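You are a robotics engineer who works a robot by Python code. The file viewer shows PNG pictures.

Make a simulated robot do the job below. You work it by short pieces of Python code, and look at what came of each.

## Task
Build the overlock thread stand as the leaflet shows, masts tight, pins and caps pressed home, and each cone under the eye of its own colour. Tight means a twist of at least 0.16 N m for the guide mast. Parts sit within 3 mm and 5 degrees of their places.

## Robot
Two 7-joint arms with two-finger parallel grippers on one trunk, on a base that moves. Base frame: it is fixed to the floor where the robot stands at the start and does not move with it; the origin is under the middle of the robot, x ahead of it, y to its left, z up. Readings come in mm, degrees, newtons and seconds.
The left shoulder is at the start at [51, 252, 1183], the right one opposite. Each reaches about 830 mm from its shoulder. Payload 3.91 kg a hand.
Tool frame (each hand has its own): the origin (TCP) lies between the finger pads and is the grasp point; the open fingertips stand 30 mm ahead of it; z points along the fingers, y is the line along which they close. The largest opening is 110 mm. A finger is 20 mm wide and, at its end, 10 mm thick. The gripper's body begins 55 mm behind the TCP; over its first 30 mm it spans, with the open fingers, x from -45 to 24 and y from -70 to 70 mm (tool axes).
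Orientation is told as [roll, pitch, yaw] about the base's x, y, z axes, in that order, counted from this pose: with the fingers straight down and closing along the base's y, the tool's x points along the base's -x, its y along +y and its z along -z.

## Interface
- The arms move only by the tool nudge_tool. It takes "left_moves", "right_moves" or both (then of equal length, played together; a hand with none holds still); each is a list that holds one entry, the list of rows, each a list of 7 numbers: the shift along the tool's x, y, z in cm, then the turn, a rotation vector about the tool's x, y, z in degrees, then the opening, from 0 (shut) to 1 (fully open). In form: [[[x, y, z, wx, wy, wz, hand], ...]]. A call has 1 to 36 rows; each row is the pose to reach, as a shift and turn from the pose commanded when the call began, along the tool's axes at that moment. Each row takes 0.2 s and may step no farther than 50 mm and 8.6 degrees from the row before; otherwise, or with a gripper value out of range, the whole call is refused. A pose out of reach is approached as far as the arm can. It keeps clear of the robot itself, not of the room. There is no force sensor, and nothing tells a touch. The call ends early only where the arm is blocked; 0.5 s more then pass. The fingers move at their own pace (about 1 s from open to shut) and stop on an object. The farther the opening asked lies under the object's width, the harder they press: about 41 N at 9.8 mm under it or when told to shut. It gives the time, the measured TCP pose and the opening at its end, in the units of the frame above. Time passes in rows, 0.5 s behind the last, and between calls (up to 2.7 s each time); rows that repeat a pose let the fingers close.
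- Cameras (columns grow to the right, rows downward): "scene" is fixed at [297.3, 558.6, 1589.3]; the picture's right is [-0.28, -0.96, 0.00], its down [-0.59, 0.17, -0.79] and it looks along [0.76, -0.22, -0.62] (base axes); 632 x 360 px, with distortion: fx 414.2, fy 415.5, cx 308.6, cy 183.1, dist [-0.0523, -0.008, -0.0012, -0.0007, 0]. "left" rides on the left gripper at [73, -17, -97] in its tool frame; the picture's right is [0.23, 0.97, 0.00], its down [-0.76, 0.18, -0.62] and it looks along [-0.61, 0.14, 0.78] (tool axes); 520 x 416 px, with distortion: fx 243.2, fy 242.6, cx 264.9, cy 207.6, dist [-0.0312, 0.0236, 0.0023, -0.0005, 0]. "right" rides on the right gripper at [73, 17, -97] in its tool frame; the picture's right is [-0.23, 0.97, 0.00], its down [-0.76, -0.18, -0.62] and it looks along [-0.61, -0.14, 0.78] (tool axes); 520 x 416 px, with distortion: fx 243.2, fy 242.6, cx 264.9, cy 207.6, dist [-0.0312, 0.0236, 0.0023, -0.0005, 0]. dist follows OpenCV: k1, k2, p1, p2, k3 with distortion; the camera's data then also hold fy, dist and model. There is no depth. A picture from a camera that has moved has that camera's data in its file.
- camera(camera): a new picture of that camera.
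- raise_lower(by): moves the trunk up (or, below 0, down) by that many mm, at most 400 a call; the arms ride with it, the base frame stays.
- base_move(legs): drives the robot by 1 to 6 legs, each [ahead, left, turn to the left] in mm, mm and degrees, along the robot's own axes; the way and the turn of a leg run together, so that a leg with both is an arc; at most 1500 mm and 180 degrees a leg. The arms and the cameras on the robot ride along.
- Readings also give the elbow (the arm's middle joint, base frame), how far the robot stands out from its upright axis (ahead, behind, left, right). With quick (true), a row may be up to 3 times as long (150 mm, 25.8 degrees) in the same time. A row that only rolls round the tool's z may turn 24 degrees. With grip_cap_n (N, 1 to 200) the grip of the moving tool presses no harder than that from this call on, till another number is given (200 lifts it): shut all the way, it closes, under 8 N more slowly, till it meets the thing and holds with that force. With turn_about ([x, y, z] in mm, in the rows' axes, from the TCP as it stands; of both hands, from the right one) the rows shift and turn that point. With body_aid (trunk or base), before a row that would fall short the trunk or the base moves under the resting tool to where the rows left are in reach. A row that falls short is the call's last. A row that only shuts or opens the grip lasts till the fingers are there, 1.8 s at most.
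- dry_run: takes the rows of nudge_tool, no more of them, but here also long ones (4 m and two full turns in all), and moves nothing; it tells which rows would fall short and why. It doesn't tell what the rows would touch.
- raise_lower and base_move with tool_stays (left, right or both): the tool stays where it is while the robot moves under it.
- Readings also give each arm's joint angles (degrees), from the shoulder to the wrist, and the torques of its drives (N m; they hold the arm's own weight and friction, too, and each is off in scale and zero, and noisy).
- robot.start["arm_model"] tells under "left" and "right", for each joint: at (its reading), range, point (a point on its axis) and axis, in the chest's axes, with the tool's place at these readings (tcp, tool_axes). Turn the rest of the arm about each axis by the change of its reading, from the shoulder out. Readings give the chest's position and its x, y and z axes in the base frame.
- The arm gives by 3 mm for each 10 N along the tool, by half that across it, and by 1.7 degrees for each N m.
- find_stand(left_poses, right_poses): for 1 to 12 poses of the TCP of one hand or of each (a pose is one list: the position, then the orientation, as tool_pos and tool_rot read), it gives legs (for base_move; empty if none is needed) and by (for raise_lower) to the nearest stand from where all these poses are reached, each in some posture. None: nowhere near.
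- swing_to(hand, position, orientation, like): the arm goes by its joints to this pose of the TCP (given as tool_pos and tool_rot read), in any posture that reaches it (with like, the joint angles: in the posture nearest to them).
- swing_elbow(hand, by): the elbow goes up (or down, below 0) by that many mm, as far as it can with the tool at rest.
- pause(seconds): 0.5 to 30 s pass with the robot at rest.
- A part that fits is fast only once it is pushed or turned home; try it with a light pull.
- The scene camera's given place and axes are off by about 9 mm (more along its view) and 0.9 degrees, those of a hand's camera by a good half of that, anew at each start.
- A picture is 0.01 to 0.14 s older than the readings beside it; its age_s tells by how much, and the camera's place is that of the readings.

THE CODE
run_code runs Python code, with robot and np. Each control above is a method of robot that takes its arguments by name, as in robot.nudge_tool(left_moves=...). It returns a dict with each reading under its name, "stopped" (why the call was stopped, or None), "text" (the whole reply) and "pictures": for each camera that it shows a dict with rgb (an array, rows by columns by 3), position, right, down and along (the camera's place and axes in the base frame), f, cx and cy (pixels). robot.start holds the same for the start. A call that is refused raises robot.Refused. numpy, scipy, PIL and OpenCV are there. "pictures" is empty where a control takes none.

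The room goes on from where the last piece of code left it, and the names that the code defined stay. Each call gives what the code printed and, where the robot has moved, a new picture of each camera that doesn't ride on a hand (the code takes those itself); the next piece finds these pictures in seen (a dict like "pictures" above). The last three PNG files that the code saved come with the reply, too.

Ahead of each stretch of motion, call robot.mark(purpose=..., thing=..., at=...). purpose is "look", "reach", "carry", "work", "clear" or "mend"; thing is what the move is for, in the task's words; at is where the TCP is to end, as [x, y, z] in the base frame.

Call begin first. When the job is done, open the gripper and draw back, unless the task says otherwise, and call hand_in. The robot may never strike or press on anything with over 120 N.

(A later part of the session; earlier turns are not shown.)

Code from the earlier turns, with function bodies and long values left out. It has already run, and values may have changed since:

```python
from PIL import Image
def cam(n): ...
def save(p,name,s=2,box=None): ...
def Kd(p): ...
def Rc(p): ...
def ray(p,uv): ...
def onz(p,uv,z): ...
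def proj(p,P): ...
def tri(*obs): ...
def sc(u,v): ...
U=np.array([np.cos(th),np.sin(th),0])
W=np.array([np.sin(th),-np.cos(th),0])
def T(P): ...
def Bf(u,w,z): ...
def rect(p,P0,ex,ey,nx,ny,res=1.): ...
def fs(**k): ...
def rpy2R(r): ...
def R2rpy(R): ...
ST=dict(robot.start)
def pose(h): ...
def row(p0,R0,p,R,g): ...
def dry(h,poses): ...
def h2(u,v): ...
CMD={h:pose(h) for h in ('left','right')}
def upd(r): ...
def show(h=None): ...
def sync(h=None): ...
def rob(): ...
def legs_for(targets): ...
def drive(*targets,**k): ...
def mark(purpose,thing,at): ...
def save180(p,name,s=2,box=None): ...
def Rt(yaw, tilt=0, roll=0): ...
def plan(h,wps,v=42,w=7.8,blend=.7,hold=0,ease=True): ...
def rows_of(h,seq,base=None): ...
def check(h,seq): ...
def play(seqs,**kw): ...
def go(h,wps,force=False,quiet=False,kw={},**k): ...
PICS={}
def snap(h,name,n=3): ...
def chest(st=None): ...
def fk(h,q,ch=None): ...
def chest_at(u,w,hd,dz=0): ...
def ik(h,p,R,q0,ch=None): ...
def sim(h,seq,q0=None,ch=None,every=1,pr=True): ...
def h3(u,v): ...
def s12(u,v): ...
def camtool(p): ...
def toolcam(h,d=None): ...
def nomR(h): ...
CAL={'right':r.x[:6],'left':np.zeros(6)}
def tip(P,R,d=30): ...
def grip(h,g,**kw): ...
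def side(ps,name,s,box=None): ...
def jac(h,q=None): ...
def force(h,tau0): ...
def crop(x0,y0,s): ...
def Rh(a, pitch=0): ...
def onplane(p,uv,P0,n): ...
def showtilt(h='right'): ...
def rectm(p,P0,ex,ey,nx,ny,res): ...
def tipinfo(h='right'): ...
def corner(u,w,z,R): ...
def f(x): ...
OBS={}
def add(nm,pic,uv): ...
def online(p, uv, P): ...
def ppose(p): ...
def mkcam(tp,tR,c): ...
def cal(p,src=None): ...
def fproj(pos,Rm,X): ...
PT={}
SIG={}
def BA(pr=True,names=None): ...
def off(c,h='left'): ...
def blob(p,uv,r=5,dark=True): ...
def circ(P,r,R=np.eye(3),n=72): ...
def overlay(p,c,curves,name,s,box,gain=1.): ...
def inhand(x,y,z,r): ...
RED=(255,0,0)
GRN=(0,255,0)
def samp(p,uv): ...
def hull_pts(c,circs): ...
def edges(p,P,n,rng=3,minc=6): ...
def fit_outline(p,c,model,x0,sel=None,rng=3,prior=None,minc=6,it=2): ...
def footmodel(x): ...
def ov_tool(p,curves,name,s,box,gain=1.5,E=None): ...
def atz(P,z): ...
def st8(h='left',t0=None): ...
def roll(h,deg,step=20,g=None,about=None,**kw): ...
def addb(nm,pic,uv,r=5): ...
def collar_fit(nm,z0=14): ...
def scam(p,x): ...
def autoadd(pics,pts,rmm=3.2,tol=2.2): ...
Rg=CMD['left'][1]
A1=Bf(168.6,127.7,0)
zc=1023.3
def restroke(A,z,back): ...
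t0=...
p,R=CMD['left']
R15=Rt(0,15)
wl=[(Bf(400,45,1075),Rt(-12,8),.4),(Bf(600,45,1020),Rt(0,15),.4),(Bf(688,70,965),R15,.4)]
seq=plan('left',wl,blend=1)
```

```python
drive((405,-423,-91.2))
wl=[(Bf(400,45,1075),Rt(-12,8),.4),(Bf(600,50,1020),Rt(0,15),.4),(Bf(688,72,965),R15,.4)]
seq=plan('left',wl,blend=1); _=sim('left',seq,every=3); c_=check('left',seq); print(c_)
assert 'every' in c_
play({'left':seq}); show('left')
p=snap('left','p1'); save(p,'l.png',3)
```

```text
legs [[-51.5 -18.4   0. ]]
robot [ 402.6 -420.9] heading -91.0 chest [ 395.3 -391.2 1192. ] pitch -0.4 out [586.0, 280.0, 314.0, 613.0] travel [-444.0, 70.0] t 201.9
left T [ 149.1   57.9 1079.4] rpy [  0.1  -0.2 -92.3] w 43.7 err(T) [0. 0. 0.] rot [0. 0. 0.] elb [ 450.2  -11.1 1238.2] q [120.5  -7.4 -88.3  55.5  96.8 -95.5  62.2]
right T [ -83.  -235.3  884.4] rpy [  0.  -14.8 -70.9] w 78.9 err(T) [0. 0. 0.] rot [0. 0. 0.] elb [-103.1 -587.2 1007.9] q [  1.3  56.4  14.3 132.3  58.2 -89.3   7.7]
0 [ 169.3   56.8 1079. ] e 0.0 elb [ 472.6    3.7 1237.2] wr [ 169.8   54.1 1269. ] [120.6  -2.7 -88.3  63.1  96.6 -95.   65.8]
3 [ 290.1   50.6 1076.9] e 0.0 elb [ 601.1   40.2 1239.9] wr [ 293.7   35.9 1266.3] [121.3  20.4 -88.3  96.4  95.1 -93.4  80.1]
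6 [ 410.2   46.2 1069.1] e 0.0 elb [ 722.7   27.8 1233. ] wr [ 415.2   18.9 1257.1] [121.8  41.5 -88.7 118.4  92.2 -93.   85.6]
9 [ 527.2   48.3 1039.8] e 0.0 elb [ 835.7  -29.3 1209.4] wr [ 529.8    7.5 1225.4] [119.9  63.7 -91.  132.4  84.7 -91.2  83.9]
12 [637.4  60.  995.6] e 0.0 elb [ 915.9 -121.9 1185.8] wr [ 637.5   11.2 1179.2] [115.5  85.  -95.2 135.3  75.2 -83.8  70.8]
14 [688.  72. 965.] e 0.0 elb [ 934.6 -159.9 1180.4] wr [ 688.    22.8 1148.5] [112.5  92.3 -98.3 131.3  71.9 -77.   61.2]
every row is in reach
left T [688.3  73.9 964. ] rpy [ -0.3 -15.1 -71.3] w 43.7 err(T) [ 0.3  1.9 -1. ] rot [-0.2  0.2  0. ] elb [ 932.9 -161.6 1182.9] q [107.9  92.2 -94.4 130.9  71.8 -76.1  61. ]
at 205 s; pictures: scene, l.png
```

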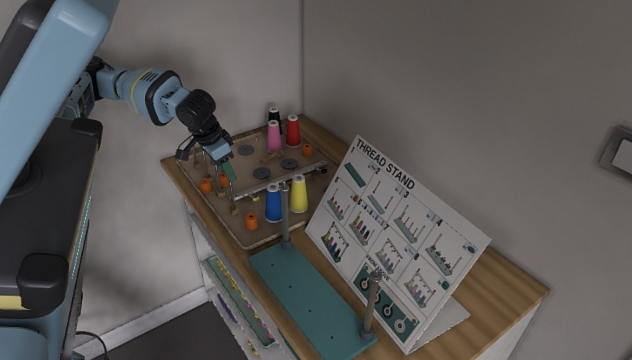

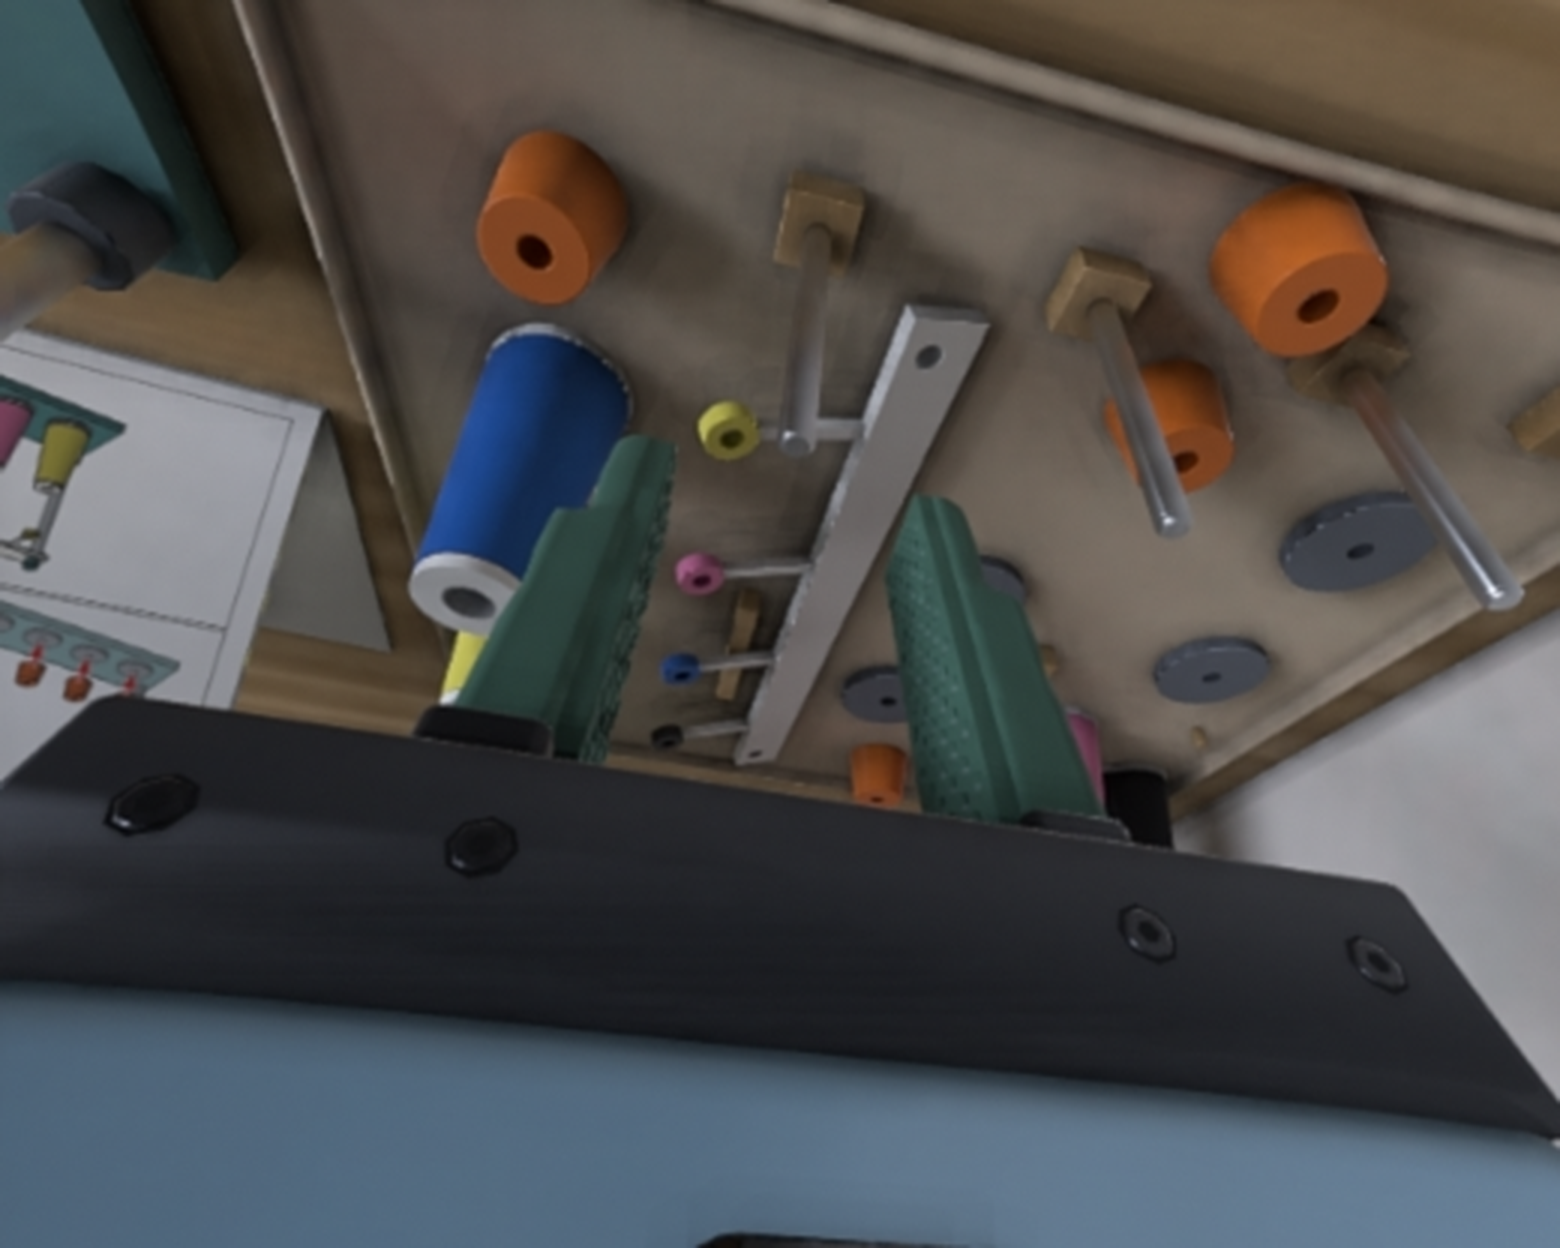

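```python
for nm,q in [('pin4',(796,441)),('hold1',(534,252)),('barF',(929,356)),('yeye',(731,438)),('peye',(701,579)),('beye',(682,675)),('keye',(667,741)),('barB',(755,754)),('hold3',(1318,306)),('disc3',(1360,551)),('disc4',(1211,678)),('disc2',(889,701)),('blue',(468,602)),('hold4',(878,799)),('leafBL',(327,408)),('pin4b',(818,238)),('pin3',(1172,523)),('pin3b',(1102,310)),('pin2',(1500,594)),('pin2b',(1354,381))]: add(nm,'p1',h3(*q))
for nm,k,q in [('pin4b','l7',(1247,207)),('pin4b','l8',(1316,99)),('pin4b','l9',(1376,377)),('pin3','l9',(1468,647)),('pin3','l8',(1548,333)),('pin3b','l9',(1345,540)),('pin3b','l8',(1385,283)),('pin2','l9',(1421,774)),('pin2b','l9',(1320,660)),('pin1b','l9',(1299,745)),('pin1b','m1',(1390,220))]: add(nm,k,h3(*q))
SIG.update(pin4b=.9,pin3b=.9,pin2b=.9,pin1b=.9)
for k in ('m3','m5','m6'):
    c=cal(PICS[k]); print(k,[T(onz(c,blob(PICS[k],proj(c,PT[h])[0],6),818)) for h in ('h1','h2')])
addb('h1','m3',h2(638,180),6); addb('h2','m3',h2(633,297),5); addb('h1','m5',h2(586,290),5); addb('h2','m5',h2(478,448),4); addb('h1','m6',h2(409,211),6); addb('h2','m6',h2(291,85),7)
BA(names=[n for n in OBS if n[:3] in('pin','hol','dis','bar') or n in('h1','h2','h3','h4')])
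```

```text
m3 [array([203.3,  65.9, 818. ]), array([283.2,  65.9, 818. ])]
m5 [array([202.9,  66.1, 818. ]), array([277.5,  52.2, 818. ])]
m6 [array([204.8,  65.5, 818. ]), array([284.5,  65.8, 818. ])]
cal [-2.76  3.67  3.68  0.26 -0.22  0.25  9.25  0.98 -0.34] sd [0.38 0.19 0.79 0.04 0.07 0.06 0.14 0.19 0.7 ] rms 6.83
barF [733.2 113.2 817.2] sd [0.5 0.4 1. ] [0.0, 0.1, 0.3, 0.5, 0.1]
disc1 [800.5 238.2 811.6] sd [1.7 0.6 2. ] [0.4, 0.1, 0.3, 0.7]
pin4 [687.7  82.5 912.4] sd [0.4 0.4 0.9] [0.5, 0.2, 0.2, 0.4]
hold2 [824.6 117.6 837.2] sd [1.  0.7 1.4] [0.1, 0.1, 0.1]
hold1 [610.2  98.3 837.1] sd [0.4 0.4 1. ] [0.3, 0.1, 0.4, 0.2]
disc2 [793.4 339.3 811.5] sd [1.  0.6 1.3] [0.1, 0.2, 0.1, 0.2, 0.2]
barB [727.9 424.9 817.6] sd [1.  0.7 1.5] [0.2, 0.2, 0.3, 0.3, 0.1]
hold4 [813.9 424.3 836.4] sd [1.3 0.9 1.6] [0.2, 0.2, 0.1]
disc3 [943.  155.8 812. ] sd [0.7 0.6 1.2] [0.3, 0.3, 0.1, 0.1]
hold3 [825.2  58.5 836.9] sd [0.8 0.5 1.1] [0.3, 0.6, 0.1]
disc4 [949.1 259.3 812.2] sd [0.8 0.6 1.3] [0.4, 0.1, 0.2]
h1 [204.1  65.7 816.7] sd [0.4 0.3 1. ] [0.3, 0.0, 0.1, 0.2, 0.1, 0.0, 0.1, 0.2, 0.1, 0.9, 0.4]
h2 [284.7  65.9 817.5] sd [0.3 0.3 1. ] [0.1, 0.2, 0.1, 0.1, 0.1, 0.1, 0.1, 0.1, 0.1, 0.3, 40.5, 0.2]
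h3 [364.4  65.7 817.2] sd [0.3 0.2 1. ] [0.1, 0.1, 0.1, 0.1, 0.1, 0.1, 0.0, 0.1, 0.0, 0.1, 0.2, 0.0, 0.2, 0.1]
h4 [444.4  65.8 816.7] sd [0.2 0.2 1. ] [0.1, 0.2, 0.1, 0.1, 0.1, 0.0, 0.1, 0.1, 0.0, 0.1, 0.1, 0.2, 0.1, 0.1, 0.1, 0.0, 0.1, 0.1, 0.1, 0.1, 0.2, 0.3]
pin4b [688.3  82.9 822. ] sd [0.7 0.6 1.4] [0.9, 0.8, 0.5, 1.3]
pin3 [777.   82.6 911.7] sd [0.6 0.4 0.9] [0.1, 0.6, 0.5]
pin3b [778.5  82.3 822. ] sd [1.1 0.8 1.6] [1.7, 1.2, 1.7]
pin2 [867.3  82.4 910.8] sd [0.9 0.5 1. ] [0.2, 0.4]
pin2b [867.  83. 822.] sd [1.7 0.8 1.9] [0.4, 0.9]
pin1b [957.7  78.8 816.2] sd [1.1 2.3 2.7] [1.5, 0.8]
at 205 s; pictures: none, as the robot has not moved
```

```python
OBS['h3']['m5']=OBS['h2'].pop('m5'); BA(names=['h1','h2','h3','h4','pin4'])
c=cal(PICS['p1']); print('off',off(c))
def pin_tcp(P,zpt,R): return atz(P,zpt)-8*R[:,2]
Pg=pin_tcp(PT['pin4'],891,R15)+off(c)
mark('reach','pin',Pg)
go('left',[(Pg+[0,0,45],R15,.3,20),(Pg,R15,.22,22)],blend=.3,quiet=True); st8()
pa=snap('left','p2'); t0=np.array(ST['left_joint torques'])
grip('left',0); pb=snap('left','p3')
mark('carry','pin',pin_tcp(PT['h1'],893,R15))
go('left',[(Pg+[0,0,24],R15,0,10),(Pg+[0,0,50],R15,0,20)],blend=0,quiet=True); st8(t0=t0)
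pc=snap('left','p4'); side([pa,pb,pc],'l.png',6,(220,50,310,240))
```

```text
cal [-2.54  3.65  3.5   0.26 -0.25  0.26  9.27  1.06 -0.31] sd [0.37 0.19 0.78 0.04 0.07 0.06 0.14 0.18 0.69] rms 0.58
pin4 [687.7  82.5 912.5] sd [0.4 0.4 0.8] [0.5, 0.2, 0.2, 0.4]
h1 [204.1  65.6 816.9] sd [0.4 0.3 0.9] [0.3, 0.0, 0.0, 0.1, 0.1, 0.1, 0.1, 0.2, 0.1, 0.1, 0.1]
h2 [284.2  65.7 817.1] sd [0.3 0.3 0.9] [0.1, 0.2, 0.0, 0.1, 0.1, 0.1, 0.0, 0.0, 0.1, 0.0, 0.1]
h3 [364.3  65.6 816.9] sd [0.3 0.2 1. ] [0.1, 0.1, 0.1, 0.1, 0.1, 0.1, 0.0, 0.1, 0.0, 0.1, 0.2, 0.0, 0.2, 0.1, 0.1]
h4 [444.4  65.7 816.5] sd [0.2 0.2 1. ] [0.1, 0.2, 0.1, 0.1, 0.1, 0.0, 0.1, 0.1, 0.0, 0.1, 0.1, 0.2, 0.1, 0.1, 0.1, 0.0, 0.1, 0.1, 0.1, 0.1, 0.2, 0.3]
off [-0.1  1.7  0.9]
T [688.7  78.5 901.2] err [ 0.6 -0.3  1.5] rot [0.  0.2 0.1] fk [ 0.1 -1.3  0.2] w 28.8 tau [7.37, 2.75, 7.2, 1.63, -0.15, -0.13, 0.03] F  q7 64.3
left T [689.   78.4 901.2] rpy [ -0.1 -14.9 -71.2] w 7.2 err(T) [ 0.8 -0.3  1.5] rot [0.1 0.1 0.2] elb [ 926.8 -144.5 1173.3] q [100.2  88.9 -99.  127.   63.4 -67.   64.3]
T [686.6  77.6 951.1] err [-1.6 -1.1  1.4] rot [0.  0.2 0.1] fk [ 0.8 -3.   0.5] w 7.2 tau [7.72, 2.16, 7.91, 1.1, -0.25, 0.03, 0.2] F [-0.5  1.   0.5] q7 61.5
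at 209 s; pictures: scene, l.png
```

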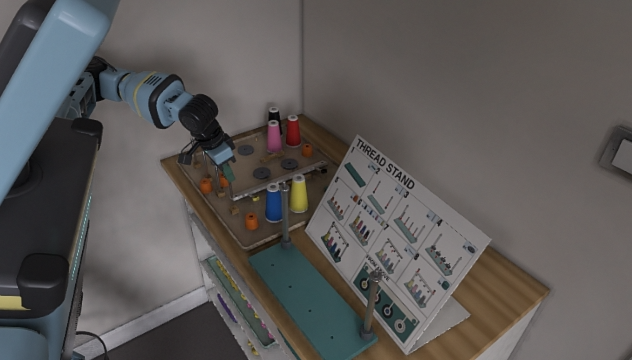

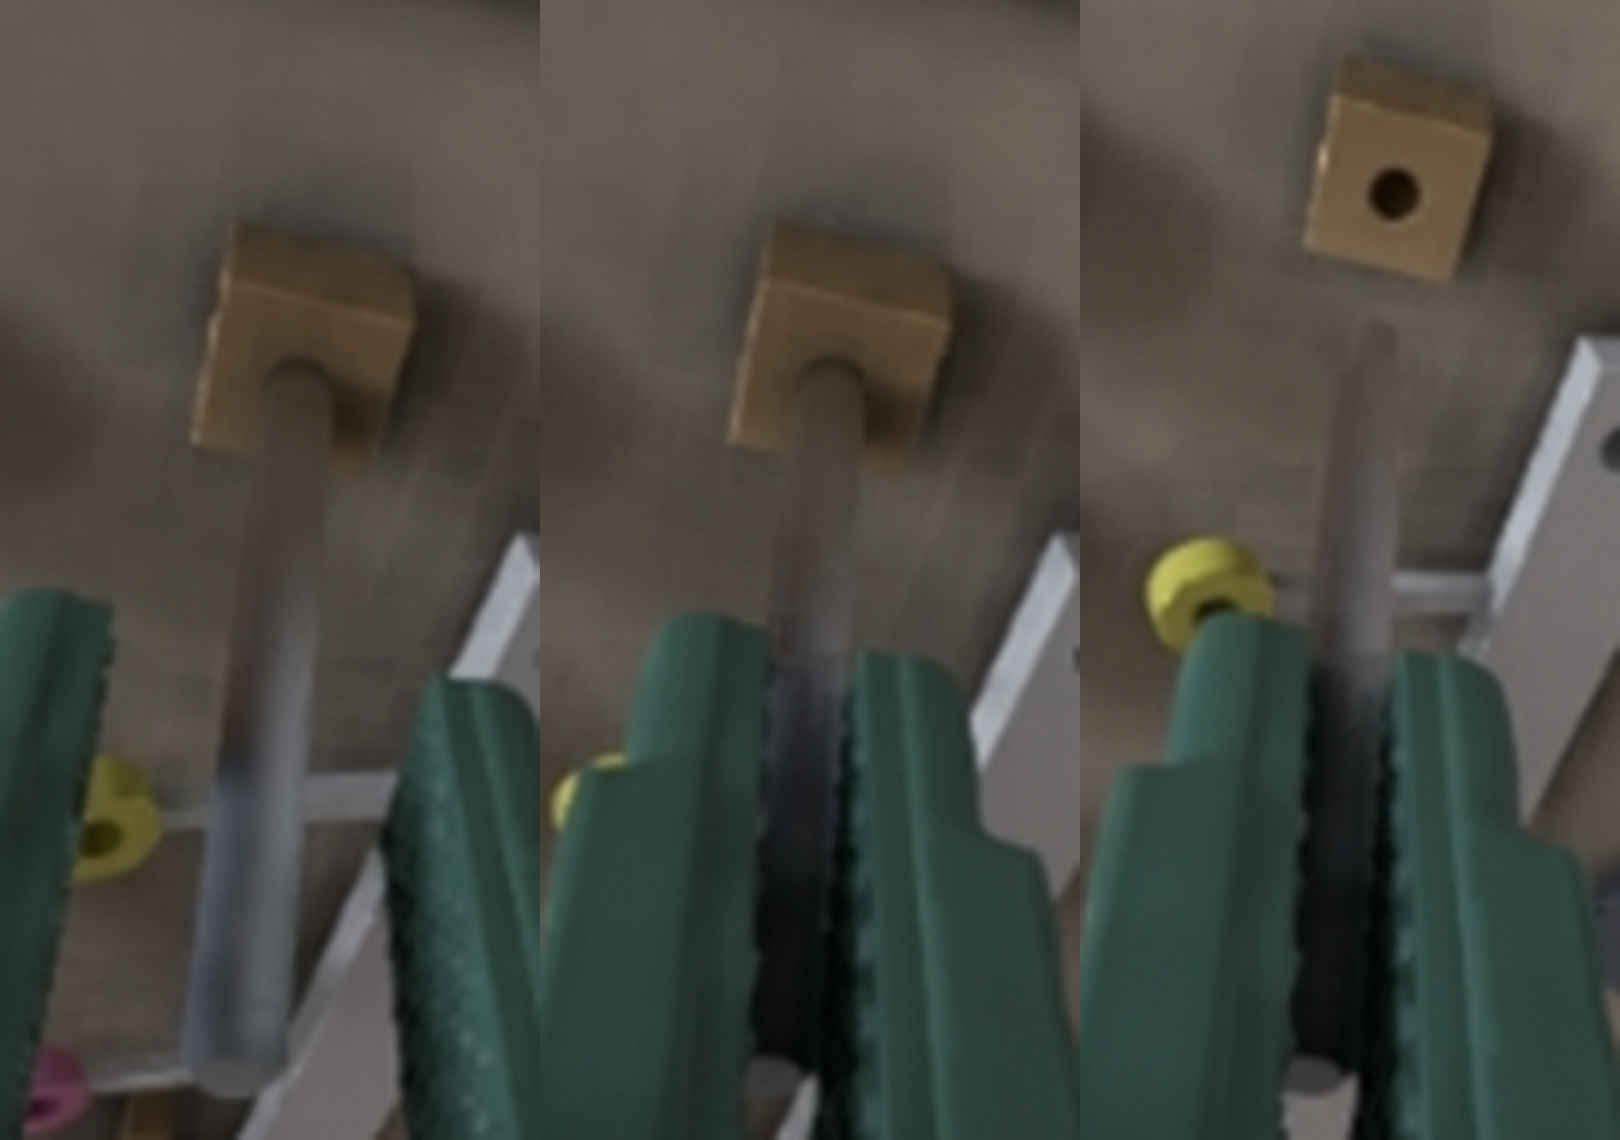

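```python
Ph=pin_tcp(PT['h1']+2*W,925.5,R15)+off(c)
wl=[(Bf(590,55,955),R15),(Bf(330,55,952),R15),(Ph,R15)]
seq=plan('left',wl,blend=1); o=sim('left',seq,every=4)
def segdist(P,a,b):
    t=np.clip((P-a)@(b-a)/((b-a)@(b-a)),0,1); return np.linalg.norm(P-a-t*(b-a))
MASTS=[Bf(481,128,1026),Bf(168.6,128,1026)]
def mastclear(o): return min(segdist(m-[0,0,dz],x[2][3],x[2][5]) for x in o for m in MASTS for dz in (0,20,60))
print('forearm axis to mast',mastclear(o))
go('left',wl,blend=1)
p=snap('left','p5'); save(p,'l.png',2); save(p,'l2.png',14,(235,70,300,145))
```

```text
0 [668.3  74.  950.7] e 0.0 elb [ 925.3 -140.  1178.8] wr [ 668.3   24.9 1134.2] [104.   88.2 -92.9 130.9  69.3 -75.8  65.5]
4 [506.7  55.1 954. ] e 0.0 elb [ 813.8  -14.  1161.1] wr [ 506.7    5.9 1137.5] [104.6  58.9 -92.  130.6  67.2 -87.   92.7]
8 [343.3  56.3 949.5] e 0.0 elb [ 649.6   41.6 1148.5] wr [ 343.3    7.2 1133. ] [104.6  28.7 -91.3 110.7  68.1 -91.  102.1]
12 [204.7  70.6 918.8] e 0.0 elb [ 511.9   19.4 1131.6] wr [ 204.7   21.4 1102.3] [102.3   4.6 -92.3  79.4  66.7 -86.8  96.2]
forearm axis to mast 135.96861582820023
13 rows
left T [206.5  69.7 919.4] rpy [ -0.2 -14.9 -71.2] w 7.2 err(T) [ 1.8 -0.9  0.6] rot [0.  0.2 0.1] elb [ 512.1   20.1 1128.9] q [101.7   5.  -91.5  80.3  65.9 -87.5  96.4]
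at 212 s; pictures: scene, l.png, l2.png
```

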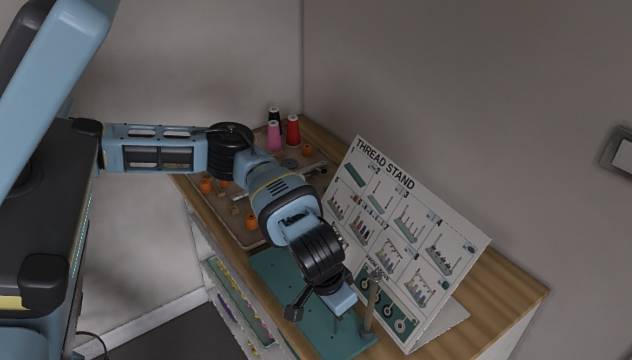

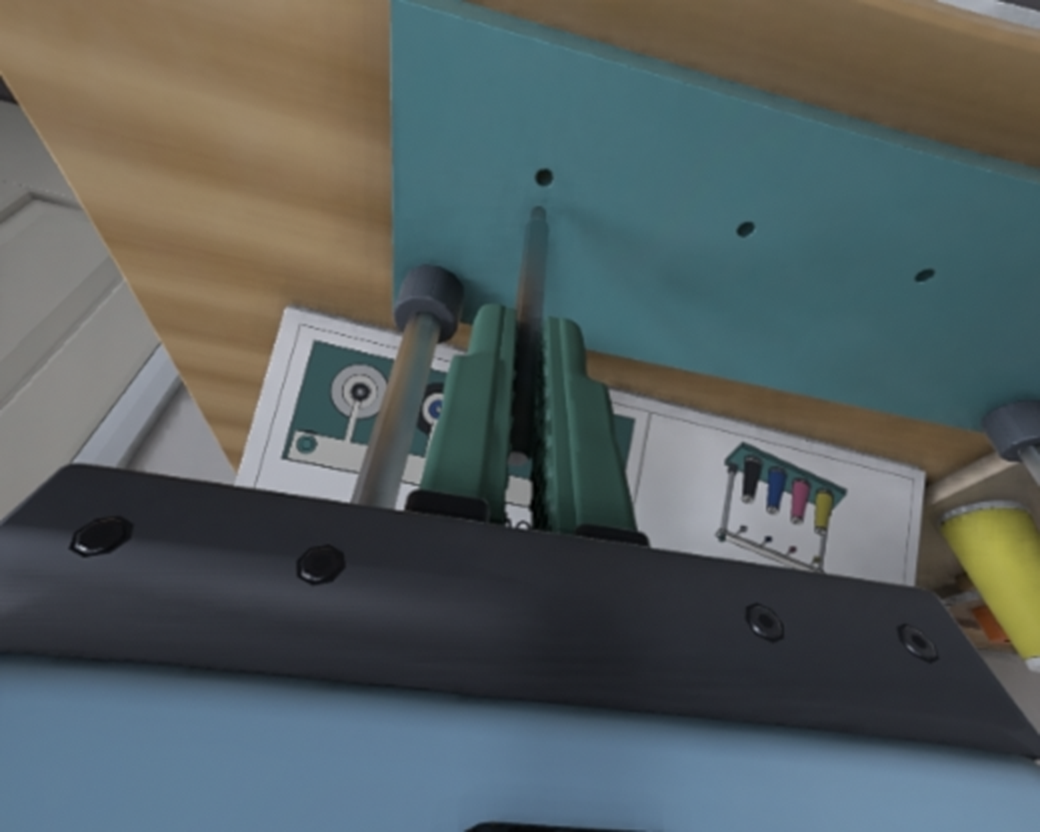

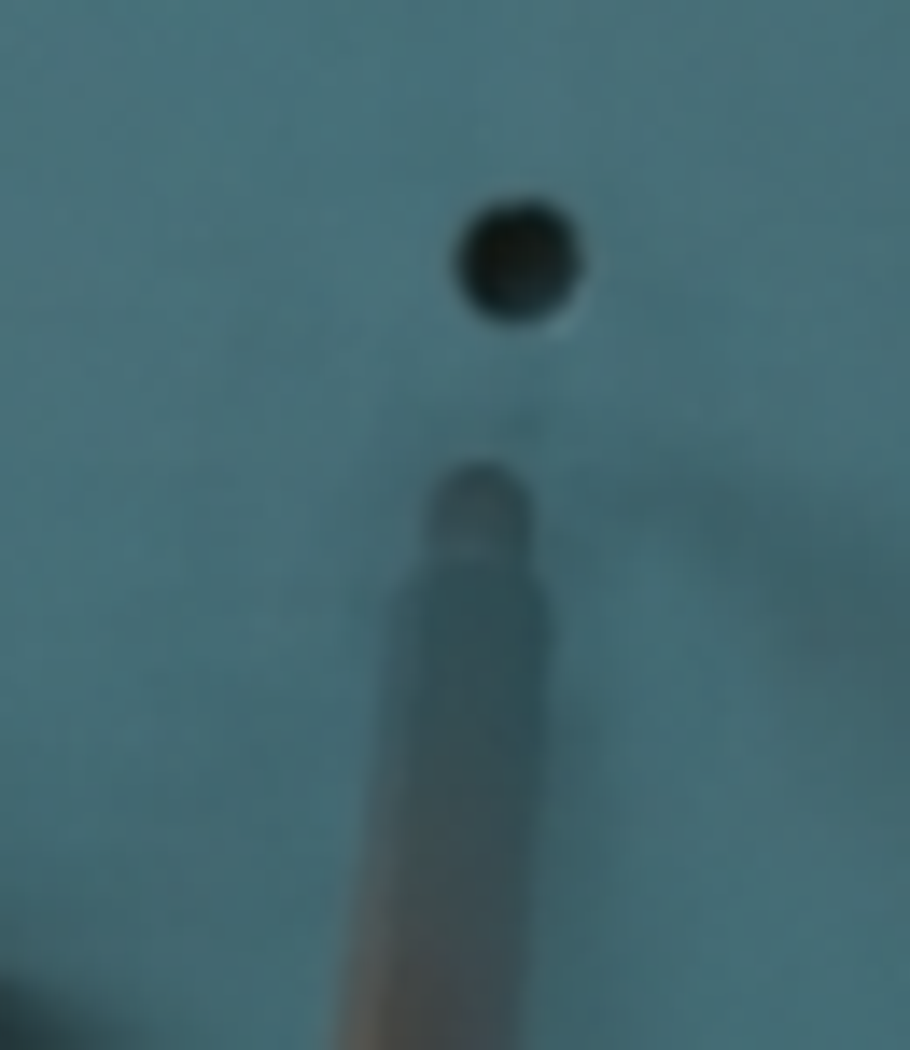

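```python
def off(c,h='left'): return c['cmd'][0]-c['tp']
p5=PICS['p5']; f14=crop(235,70,14)
for hh in ('h1','h2','h3'):
    addb(hh,'p5',proj(cal(p5),PT[hh])[0],8 if hh!='h3' else 7)
addb('pin4b','p4',crop(220,50,6)(1393-1080,193),7); SIG['pin4b']=.6
add('pin4','p2',crop(220,50,6)(237,1073))
BA(names=['h1','h2','h3','pin4','pin4b'])
tc=toolcam('left',CAL['left']); c3=cal(PICS['p3']); c=cal(p5)
up=c3['tR'].T@np.array([0,0,1.])
def totool(c,P): return c['tR'].T@(np.array(P)-c['tp'])
nom=totool(cal(PICS['p2']),atz(PT['pin4'],802)); print('nominal tip in tool',nom)
Rpin=Rt(0,15).T@np.array([U,-W,[0,0,1]]).T
def pinmodel(x,base=None):
    P=base+Rpin[:,0]*x[0]+Rpin[:,1]*x[1]; return [circ(P,x[2],Rpin),circ(P+Rpin[:,2]*9,x[2],Rpin)]
for dz in (-2,0,2):
    b=nom+Rpin[:,2]*dz
    x,e,E=fit_outline(p5,tc,lambda x:pinmodel(x,b),[0,0,2.9],sel=lambda P,n:(n[:,1]<.3)&(P[:,1]<109),minc=4); tipT=b+Rpin[:,0]*x[0]+Rpin[:,1]*x[1]
    with np.printoptions(precision=2): print(dz,x,e,len(E),'tip world',T(c['tp']+c['tR']@tipT))
print('hole',T(onz(c,OBS['h1']['p5'],817)))
x,e,E=fit_outline(p5,c,lambda x:[circ(Bf(x[0],x[1],817),x[2])],[204,65.6,3.3]); print(x,e)
```

```text
cal [-2.5   3.62  3.63  0.25 -0.28  0.27  9.28  1.04 -0.25] sd [0.34 0.18 0.71 0.04 0.07 0.05 0.14 0.17 0.67] rms 0.6
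pin4 [687.8  82.6 912.8] sd [0.3 0.3 0.7] [0.6, 0.4, 0.4, 0.1, 0.4]
h1 [204.4  65.7 817.3] sd [0.3 0.3 0.8] [0.3, 0.0, 0.0, 0.1, 0.1, 0.1, 0.1, 0.2, 0.1, 0.1, 0.1, 0.1]
h2 [284.5  65.8 817.4] sd [0.3 0.2 0.8] [0.1, 0.2, 0.0, 0.0, 0.1, 0.1, 0.0, 0.0, 0.1, 0.0, 0.1, 0.0]
h3 [364.5  65.7 817.4] sd [0.2 0.2 0.8] [0.1, 0.1, 0.1, 0.1, 0.1, 0.1, 0.0, 0.1, 0.0, 0.1, 0.2, 0.0, 0.2, 0.1, 0.1, 0.1]
pin4b [688.   82.8 822. ] sd [0.5 0.4 1. ] [0.4, 0.7, 0.8, 1.6, 0.8]
nominal tip in tool [21.2  1.  95.9]
-2 [-1.02 -0.33  2.75] 0.32997196333150536 15 tip world [205.01  74.37 819.02]
0 [-1.14  0.27  2.8 ] 0.27224677192861135 18 tip world [204.89  73.77 821.02]
2 [-0.72 -2.65  2.87] 0.04408305652053662 17 tip world [205.33  76.7  823.02]
hole [204.5  65.9 817. ]
[204.6  66.    3.2] 0.10172428044628566
at 212 s; pictures: none, as the robot has not moved
```

```python
print([T(onz(c,f14(480,513),z)) for z in (819,821,823)])
Pi=CMD['left'][0]-0.5*U-7.9*W; z0=CMD['left'][0][2]
go('left',[(Pi+[0,0,.5],R15,0,5)],quiet=True); st8(); t0=np.array(ST['left_joint torques'])
pa=snap('left','p6')
mark('work','pin',atz(Pi,900))
go('left',[(atz(Pi,z0-8),R15,0,3)],quiet=True); st8(t0=t0)
pb=snap('left','p7'); side([p5,pa,pb],'l.png',12,(248,75,293,135))
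```

```text
[array([205.6,  79. , 819. ]), array([205.5,  77.9, 821. ]), array([205.3,  76.7, 823. ])]
T [203.9  62.2 918.5] err [-0.3 -0.5 -0.8] rot [0.1 0.1 0.2] fk [ 0.7 -0.8 -0.6] w 7.2 tau [20.7, -0.66, 8.12, 1.41, -0.18, -0.13, 0.08] F  q7 97.6
T [204.1  62.2 911.1] err [-0.1 -0.5  0.3] rot [-0.   0.1  0.2] fk [ 0.1 -1.5 -0.4] w 7.2 tau [19.63, -0.83, 7.89, 0.98, -0.07, -0.06, 0.1] F [-0.4 -0.1 -2. ] q7 97.9
at 215 s; pictures: scene, l.png
```

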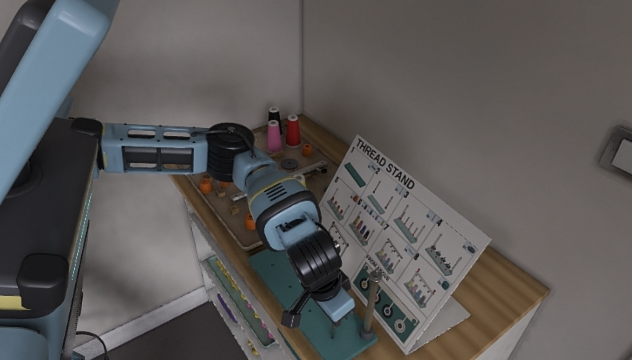

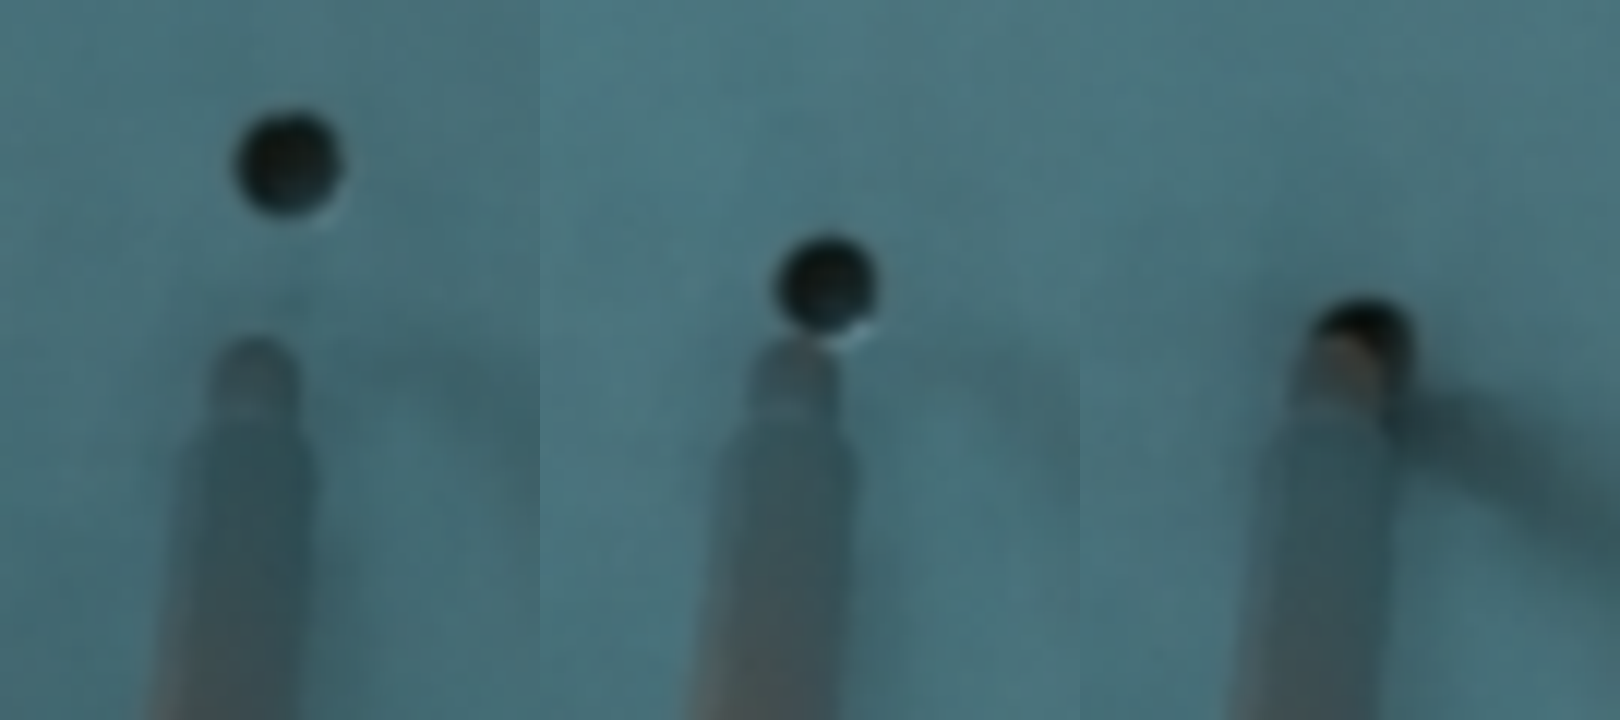

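```python
for k in ('p6','p7'):
    for hh in ('h2','h3')+(('h1',) if k=='p6' else ()): addb(hh,k,proj(cal(PICS[k]),PT[hh])[0],7 if hh!='h1' else 6)
BA(names=['h1','h2','h3'])
f12=crop(248,75,12); tipuv=f12(256,383)
for k in ('p5','p6','p7'):
    c=cal(PICS[k]); print(k,T(c['tp']),T(c['cmd'][0]),[T(onz(c,tipuv,c['tp'][2]-d)) for d in (89.5,91.5,93.5)],(proj(c,PT['h1'])[0]-[248,75]+.5)*12)
tc=toolcam('left',CAL['left'])
print([onz(tc,tipuv,z) for z in (86,88,90)])
c3=cal(PICS['p3']); print(T(c3['tp']),[T(onz(c3,tipuv,z)) for z in (806,808,810,812)])
```

```text
cal [-2.52  3.63  3.74  0.25 -0.28  0.28  9.28  1.03 -0.2 ] sd [0.33 0.18 0.67 0.04 0.07 0.05 0.14 0.17 0.65] rms 0.59
h1 [204.5  65.7 817.3] sd [0.3 0.3 0.7] [0.2, 0.0, 0.0, 0.1, 0.1, 0.1, 0.1, 0.2, 0.2, 0.1, 0.1, 0.1, 0.1]
h2 [284.6  65.8 817.4] sd [0.2 0.2 0.7] [0.1, 0.2, 0.0, 0.0, 0.1, 0.1, 0.0, 0.0, 0.1, 0.0, 0.1, 0.0, 0.1, 0.1]
h3 [364.6  65.7 817.4] sd [0.2 0.2 0.7] [0.1, 0.1, 0.1, 0.1, 0.1, 0.1, 0.0, 0.1, 0.0, 0.1, 0.2, 0.0, 0.2, 0.1, 0.1, 0.1, 0.1, 0.0]
p5 [205.6  69.8 919.2] [204.7  70.6 918.8] [array([205. ,  73. , 829.7]), array([205.2,  74.2, 827.7]), array([205.3,  75.3, 825.7])] [288.1 163.2]
p6 [203.7  62.4 918.8] [204.2  62.7 919.3] [array([203.3,  65.5, 829.3]), array([203.5,  66.7, 827.3]), array([203.6,  67.8, 825.3])] [285.5 286.9]
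p7 [203.6  62.7 911.4] [204.2  62.7 910.8] [array([203.2,  66. , 821.9]), array([203.4,  67.2, 819.9]), array([203.6,  68.3, 817.9])] [282.8 343.5]
[array([20.3, -0.3, 86. ]), array([19.8, -0.2, 88. ]), array([19.2, -0. , 90. ])]
[688.5  78.9 900.9] [array([688.6,  85.2, 806. ]), array([688.4,  84. , 808. ]), array([688.3,  82.9, 810. ]), array([688.1,  81.7, 812. ])]
at 215 s; pictures: none, as the robot has not moved
```

```python
Pi=Pi+1.2*U-.7*W
go('left',[(atz(Pi,909.5),R15,0,2),(atz(Pi,903),R15,0,2.5)],blend=0,quiet=True); st8(t0=t0)
pb=snap('left','p8'); side([PICS['p7'],pb],'l.png',12,(248,75,293,135))
```

```text
T [204.   62.1 905.3] err [-1.5  0.1  2.3] rot [-0.1  0.2  0.1] fk [ 0.2 -2.3  2. ] w 7.2 tau [17.7, -1.14, 6.25, 0.8, -0.06, 0.05, 0.12] F [-1.1  0.7 -6.6] q7 98.1
at 216 s; pictures: scene, l.png
```

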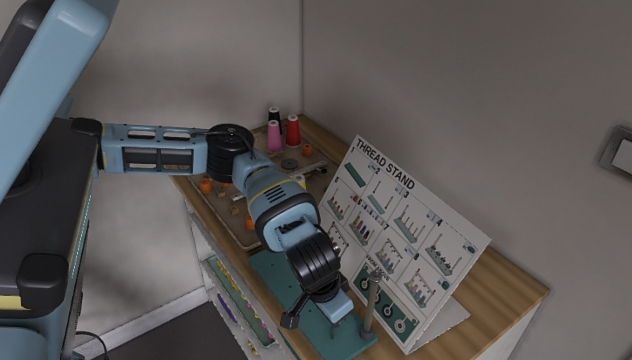

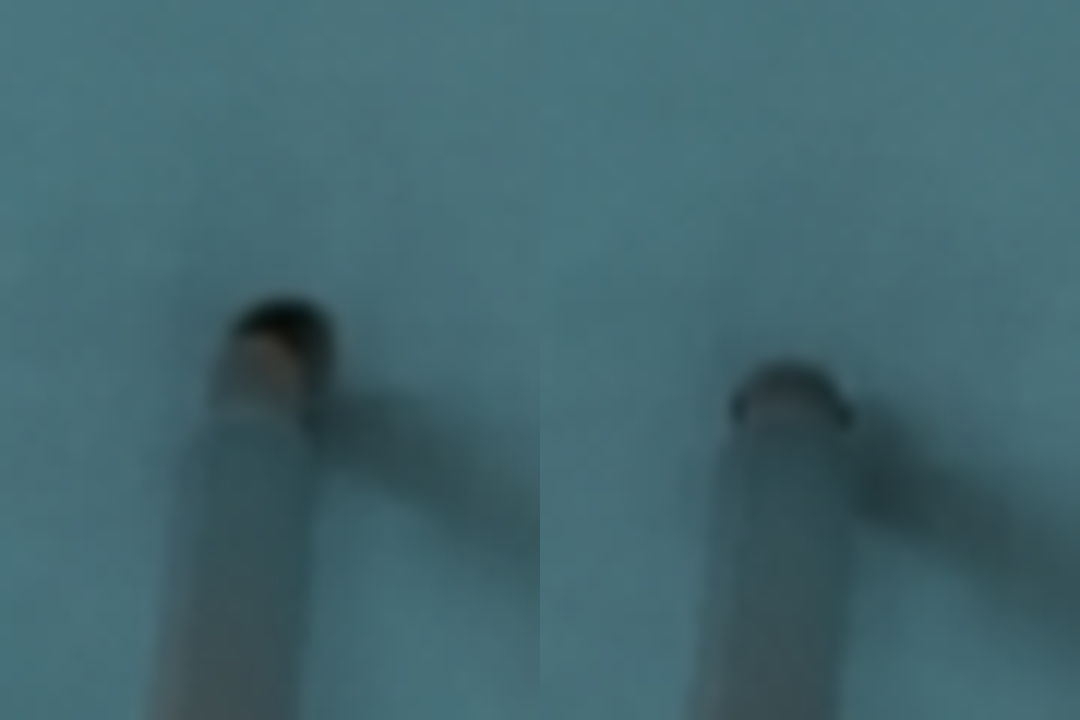

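```python
go('left',[(atz(Pi,896),R15,0,3.5)],quiet=True); st8(t0=t0); pa=snap('left','p9')
go('left',[(atz(Pi,891),R15,0,2.5)],quiet=True); st8(t0=t0); pb=snap('left','p10')
side([PICS['p8'],pa,pb],'l.png',6,(230,80,310,245))
```

```text
T [205.4  61.2 900.8] err [ 0.  -0.8  4.8] rot [-0.1 -0.   0. ] fk [ 0.7 -1.4  3.4] w 7.2 tau [16.47, -1.23, 5.72, 0.47, 0.17, 0.36, 0.09] F [-2.4  0.4 -9.7] q7 98.1
T [204.9  61.1 898.9] err [-0.5 -0.9  7.9] rot [-0.2  0.  -0. ] fk [ 0.1 -1.6  9. ] w 7.2 tau [11.29, -1.43, 3.11, 0.48, 0.41, 0.59, 0.14] F [ -3.7   1.1 -19.9] q7 98.0
at 218 s; pictures: scene, l.png
```

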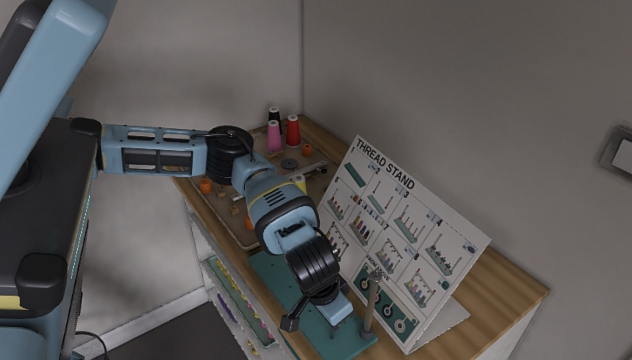

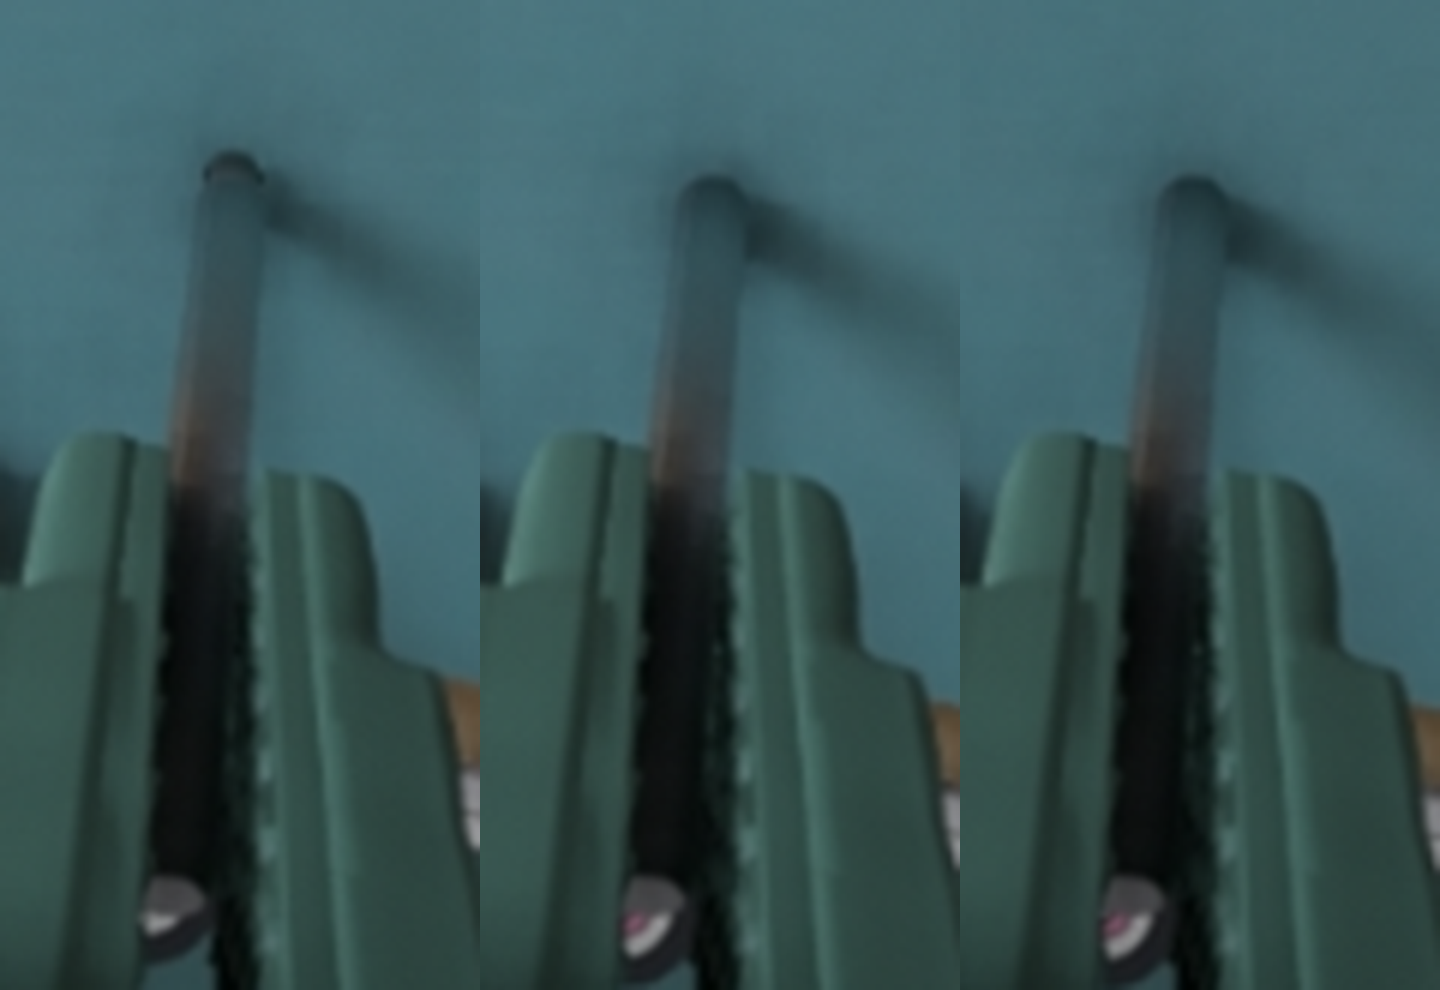

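```python
for k in ('p8','p9','p10'):
    for hh in ('h2','h3'): addb(hh,k,proj(cal(PICS[k]),PT[hh])[0],7)
BA(names=['h1','h2','h3'])
for k in ('p7','p8','p9','p10'):
    c=cal(PICS[k]); print(k,T(c['tp']),np.array(OBS['h3'][k]).round(2),np.array(OBS['h2'][k]).round(2))
c=cal(PICS['p10']); c5=cal(p5)
ims=[overlay(PICS['p10'],c,[(circ(PT['h1'],4),RED)],None,20,(254,98,284,128),1.8)]
ax5=onz(c5,tipuv,c5['tp'][2]-90.4)
ims.append(overlay(p5,c5,[(circ(ax5,2.9),RED),(circ(ax5+[0,0,8],4),GRN)],None,20,(254,98,284,128),1.8))
Image.fromarray(np.concatenate(ims,1)).save('l.png')
```

```text
cal [-2.45  3.6   3.54  0.24 -0.29  0.26  9.28  1.06 -0.31] sd [0.32 0.18 0.66 0.04 0.06 0.05 0.14 0.17 0.66] rms 0.59
h1 [204.5  65.7 817.5] sd [0.2 0.2 0.7] [0.3, 0.0, 0.0, 0.1, 0.1, 0.1, 0.1, 0.2, 0.2, 0.1, 0.1, 0.1, 0.1]
h2 [284.5  65.8 817.5] sd [0.2 0.2 0.7] [0.1, 0.1, 0.0, 0.0, 0.1, 0.1, 0.1, 0.0, 0.1, 0.0, 0.1, 0.0, 0.1, 0.1, 0.1, 0.1, 0.1]
h3 [364.5  65.8 817.6] sd [0.2 0.2 0.7] [0.2, 0.1, 0.1, 0.1, 0.1, 0.1, 0.0, 0.1, 0.0, 0.1, 0.2, 0.1, 0.2, 0.1, 0.1, 0.1, 0.1, 0.0, 0.0, 0.1, 0.1]
p7 [203.6  62.8 911.4] [459.8 150.2] [371.2 128.1]
p8 [204.8  61.4 905.6] [459.9 156.1] [370.1 133.8]
p9 [204.9  61.2 900.3] [462.8 160.3] [371.4 137.9]
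p10 [204.8  61.  899.2] [463. 161.] [371.8 138.7]
at 218 s; pictures: l.png
```

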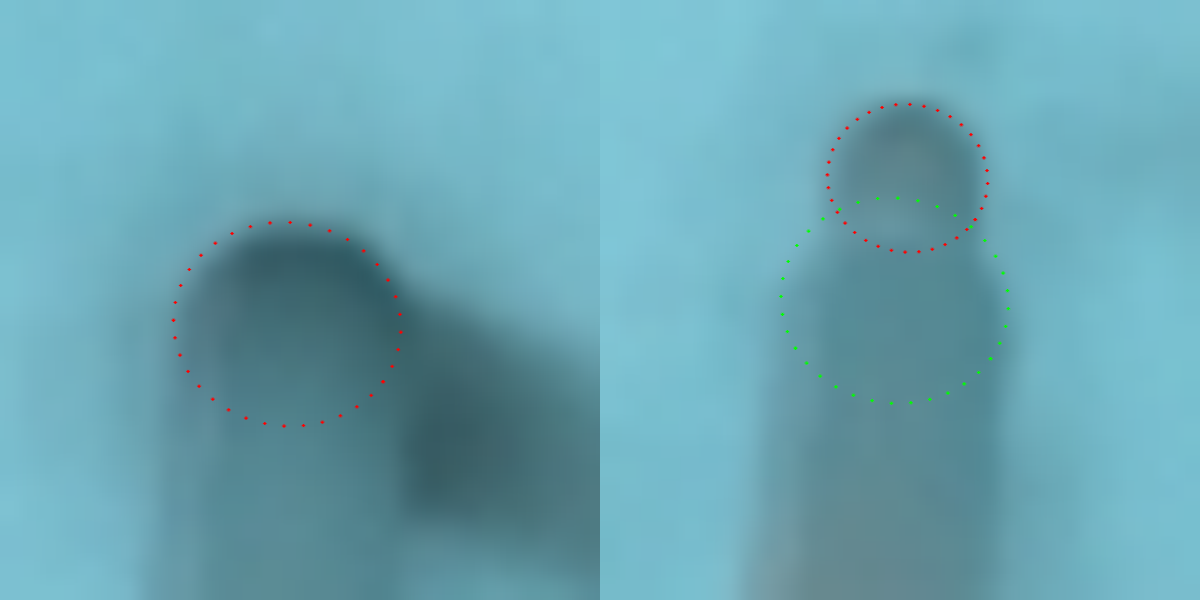

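```python
def holepos(k,hs=('h2','h3')):
    p=PICS[k]; c=cal(p); return np.array([blob(p,proj(c,PT[h])[0],7) for h in hs]).round(2).tolist()
go('left',[(atz(Pi,887.5),R15,0,2)],quiet=True); st8(t0=t0); pa=snap('left','p11'); print(holepos('p10'),holepos('p11'))
go('left',[(atz(Pi,900.3),R15,0,7)],quiet=True); st8(t0=t0); pb=snap('left','p12'); print(holepos('p12'))
side([PICS['p10'],pa,pb],'l.png',6,(230,80,310,245))
```

```text
T [204.6  61.  898.8] err [-0.8 -1.  11.3] rot [-0.3 -0.2  0. ] fk [-0.6 -1.9 12.8] w 7.2 tau [8.42, -0.71, 1.91, 0.19, 0.58, 0.95, 0.14] F [ -5.2   1.9 -26.5] q7 98.0
[[371.77, 138.74], [463.03, 161.04]] [[371.85, 138.75], [463.15, 160.88]]
T [204.9  61.5 898.9] err [-0.5 -0.5 -1.4] rot [-0.   0.1 -0. ] fk [-0.3 -1.  -1. ] w 7.2 tau [21.0, -0.57, 8.83, 1.77, -0.11, -0.11, 0.01] F [ 0.1 -0.6  1.3] q7 98.0
[[371.79, 138.61], [463.1, 160.9]]
at 219 s; pictures: scene, l.png
```

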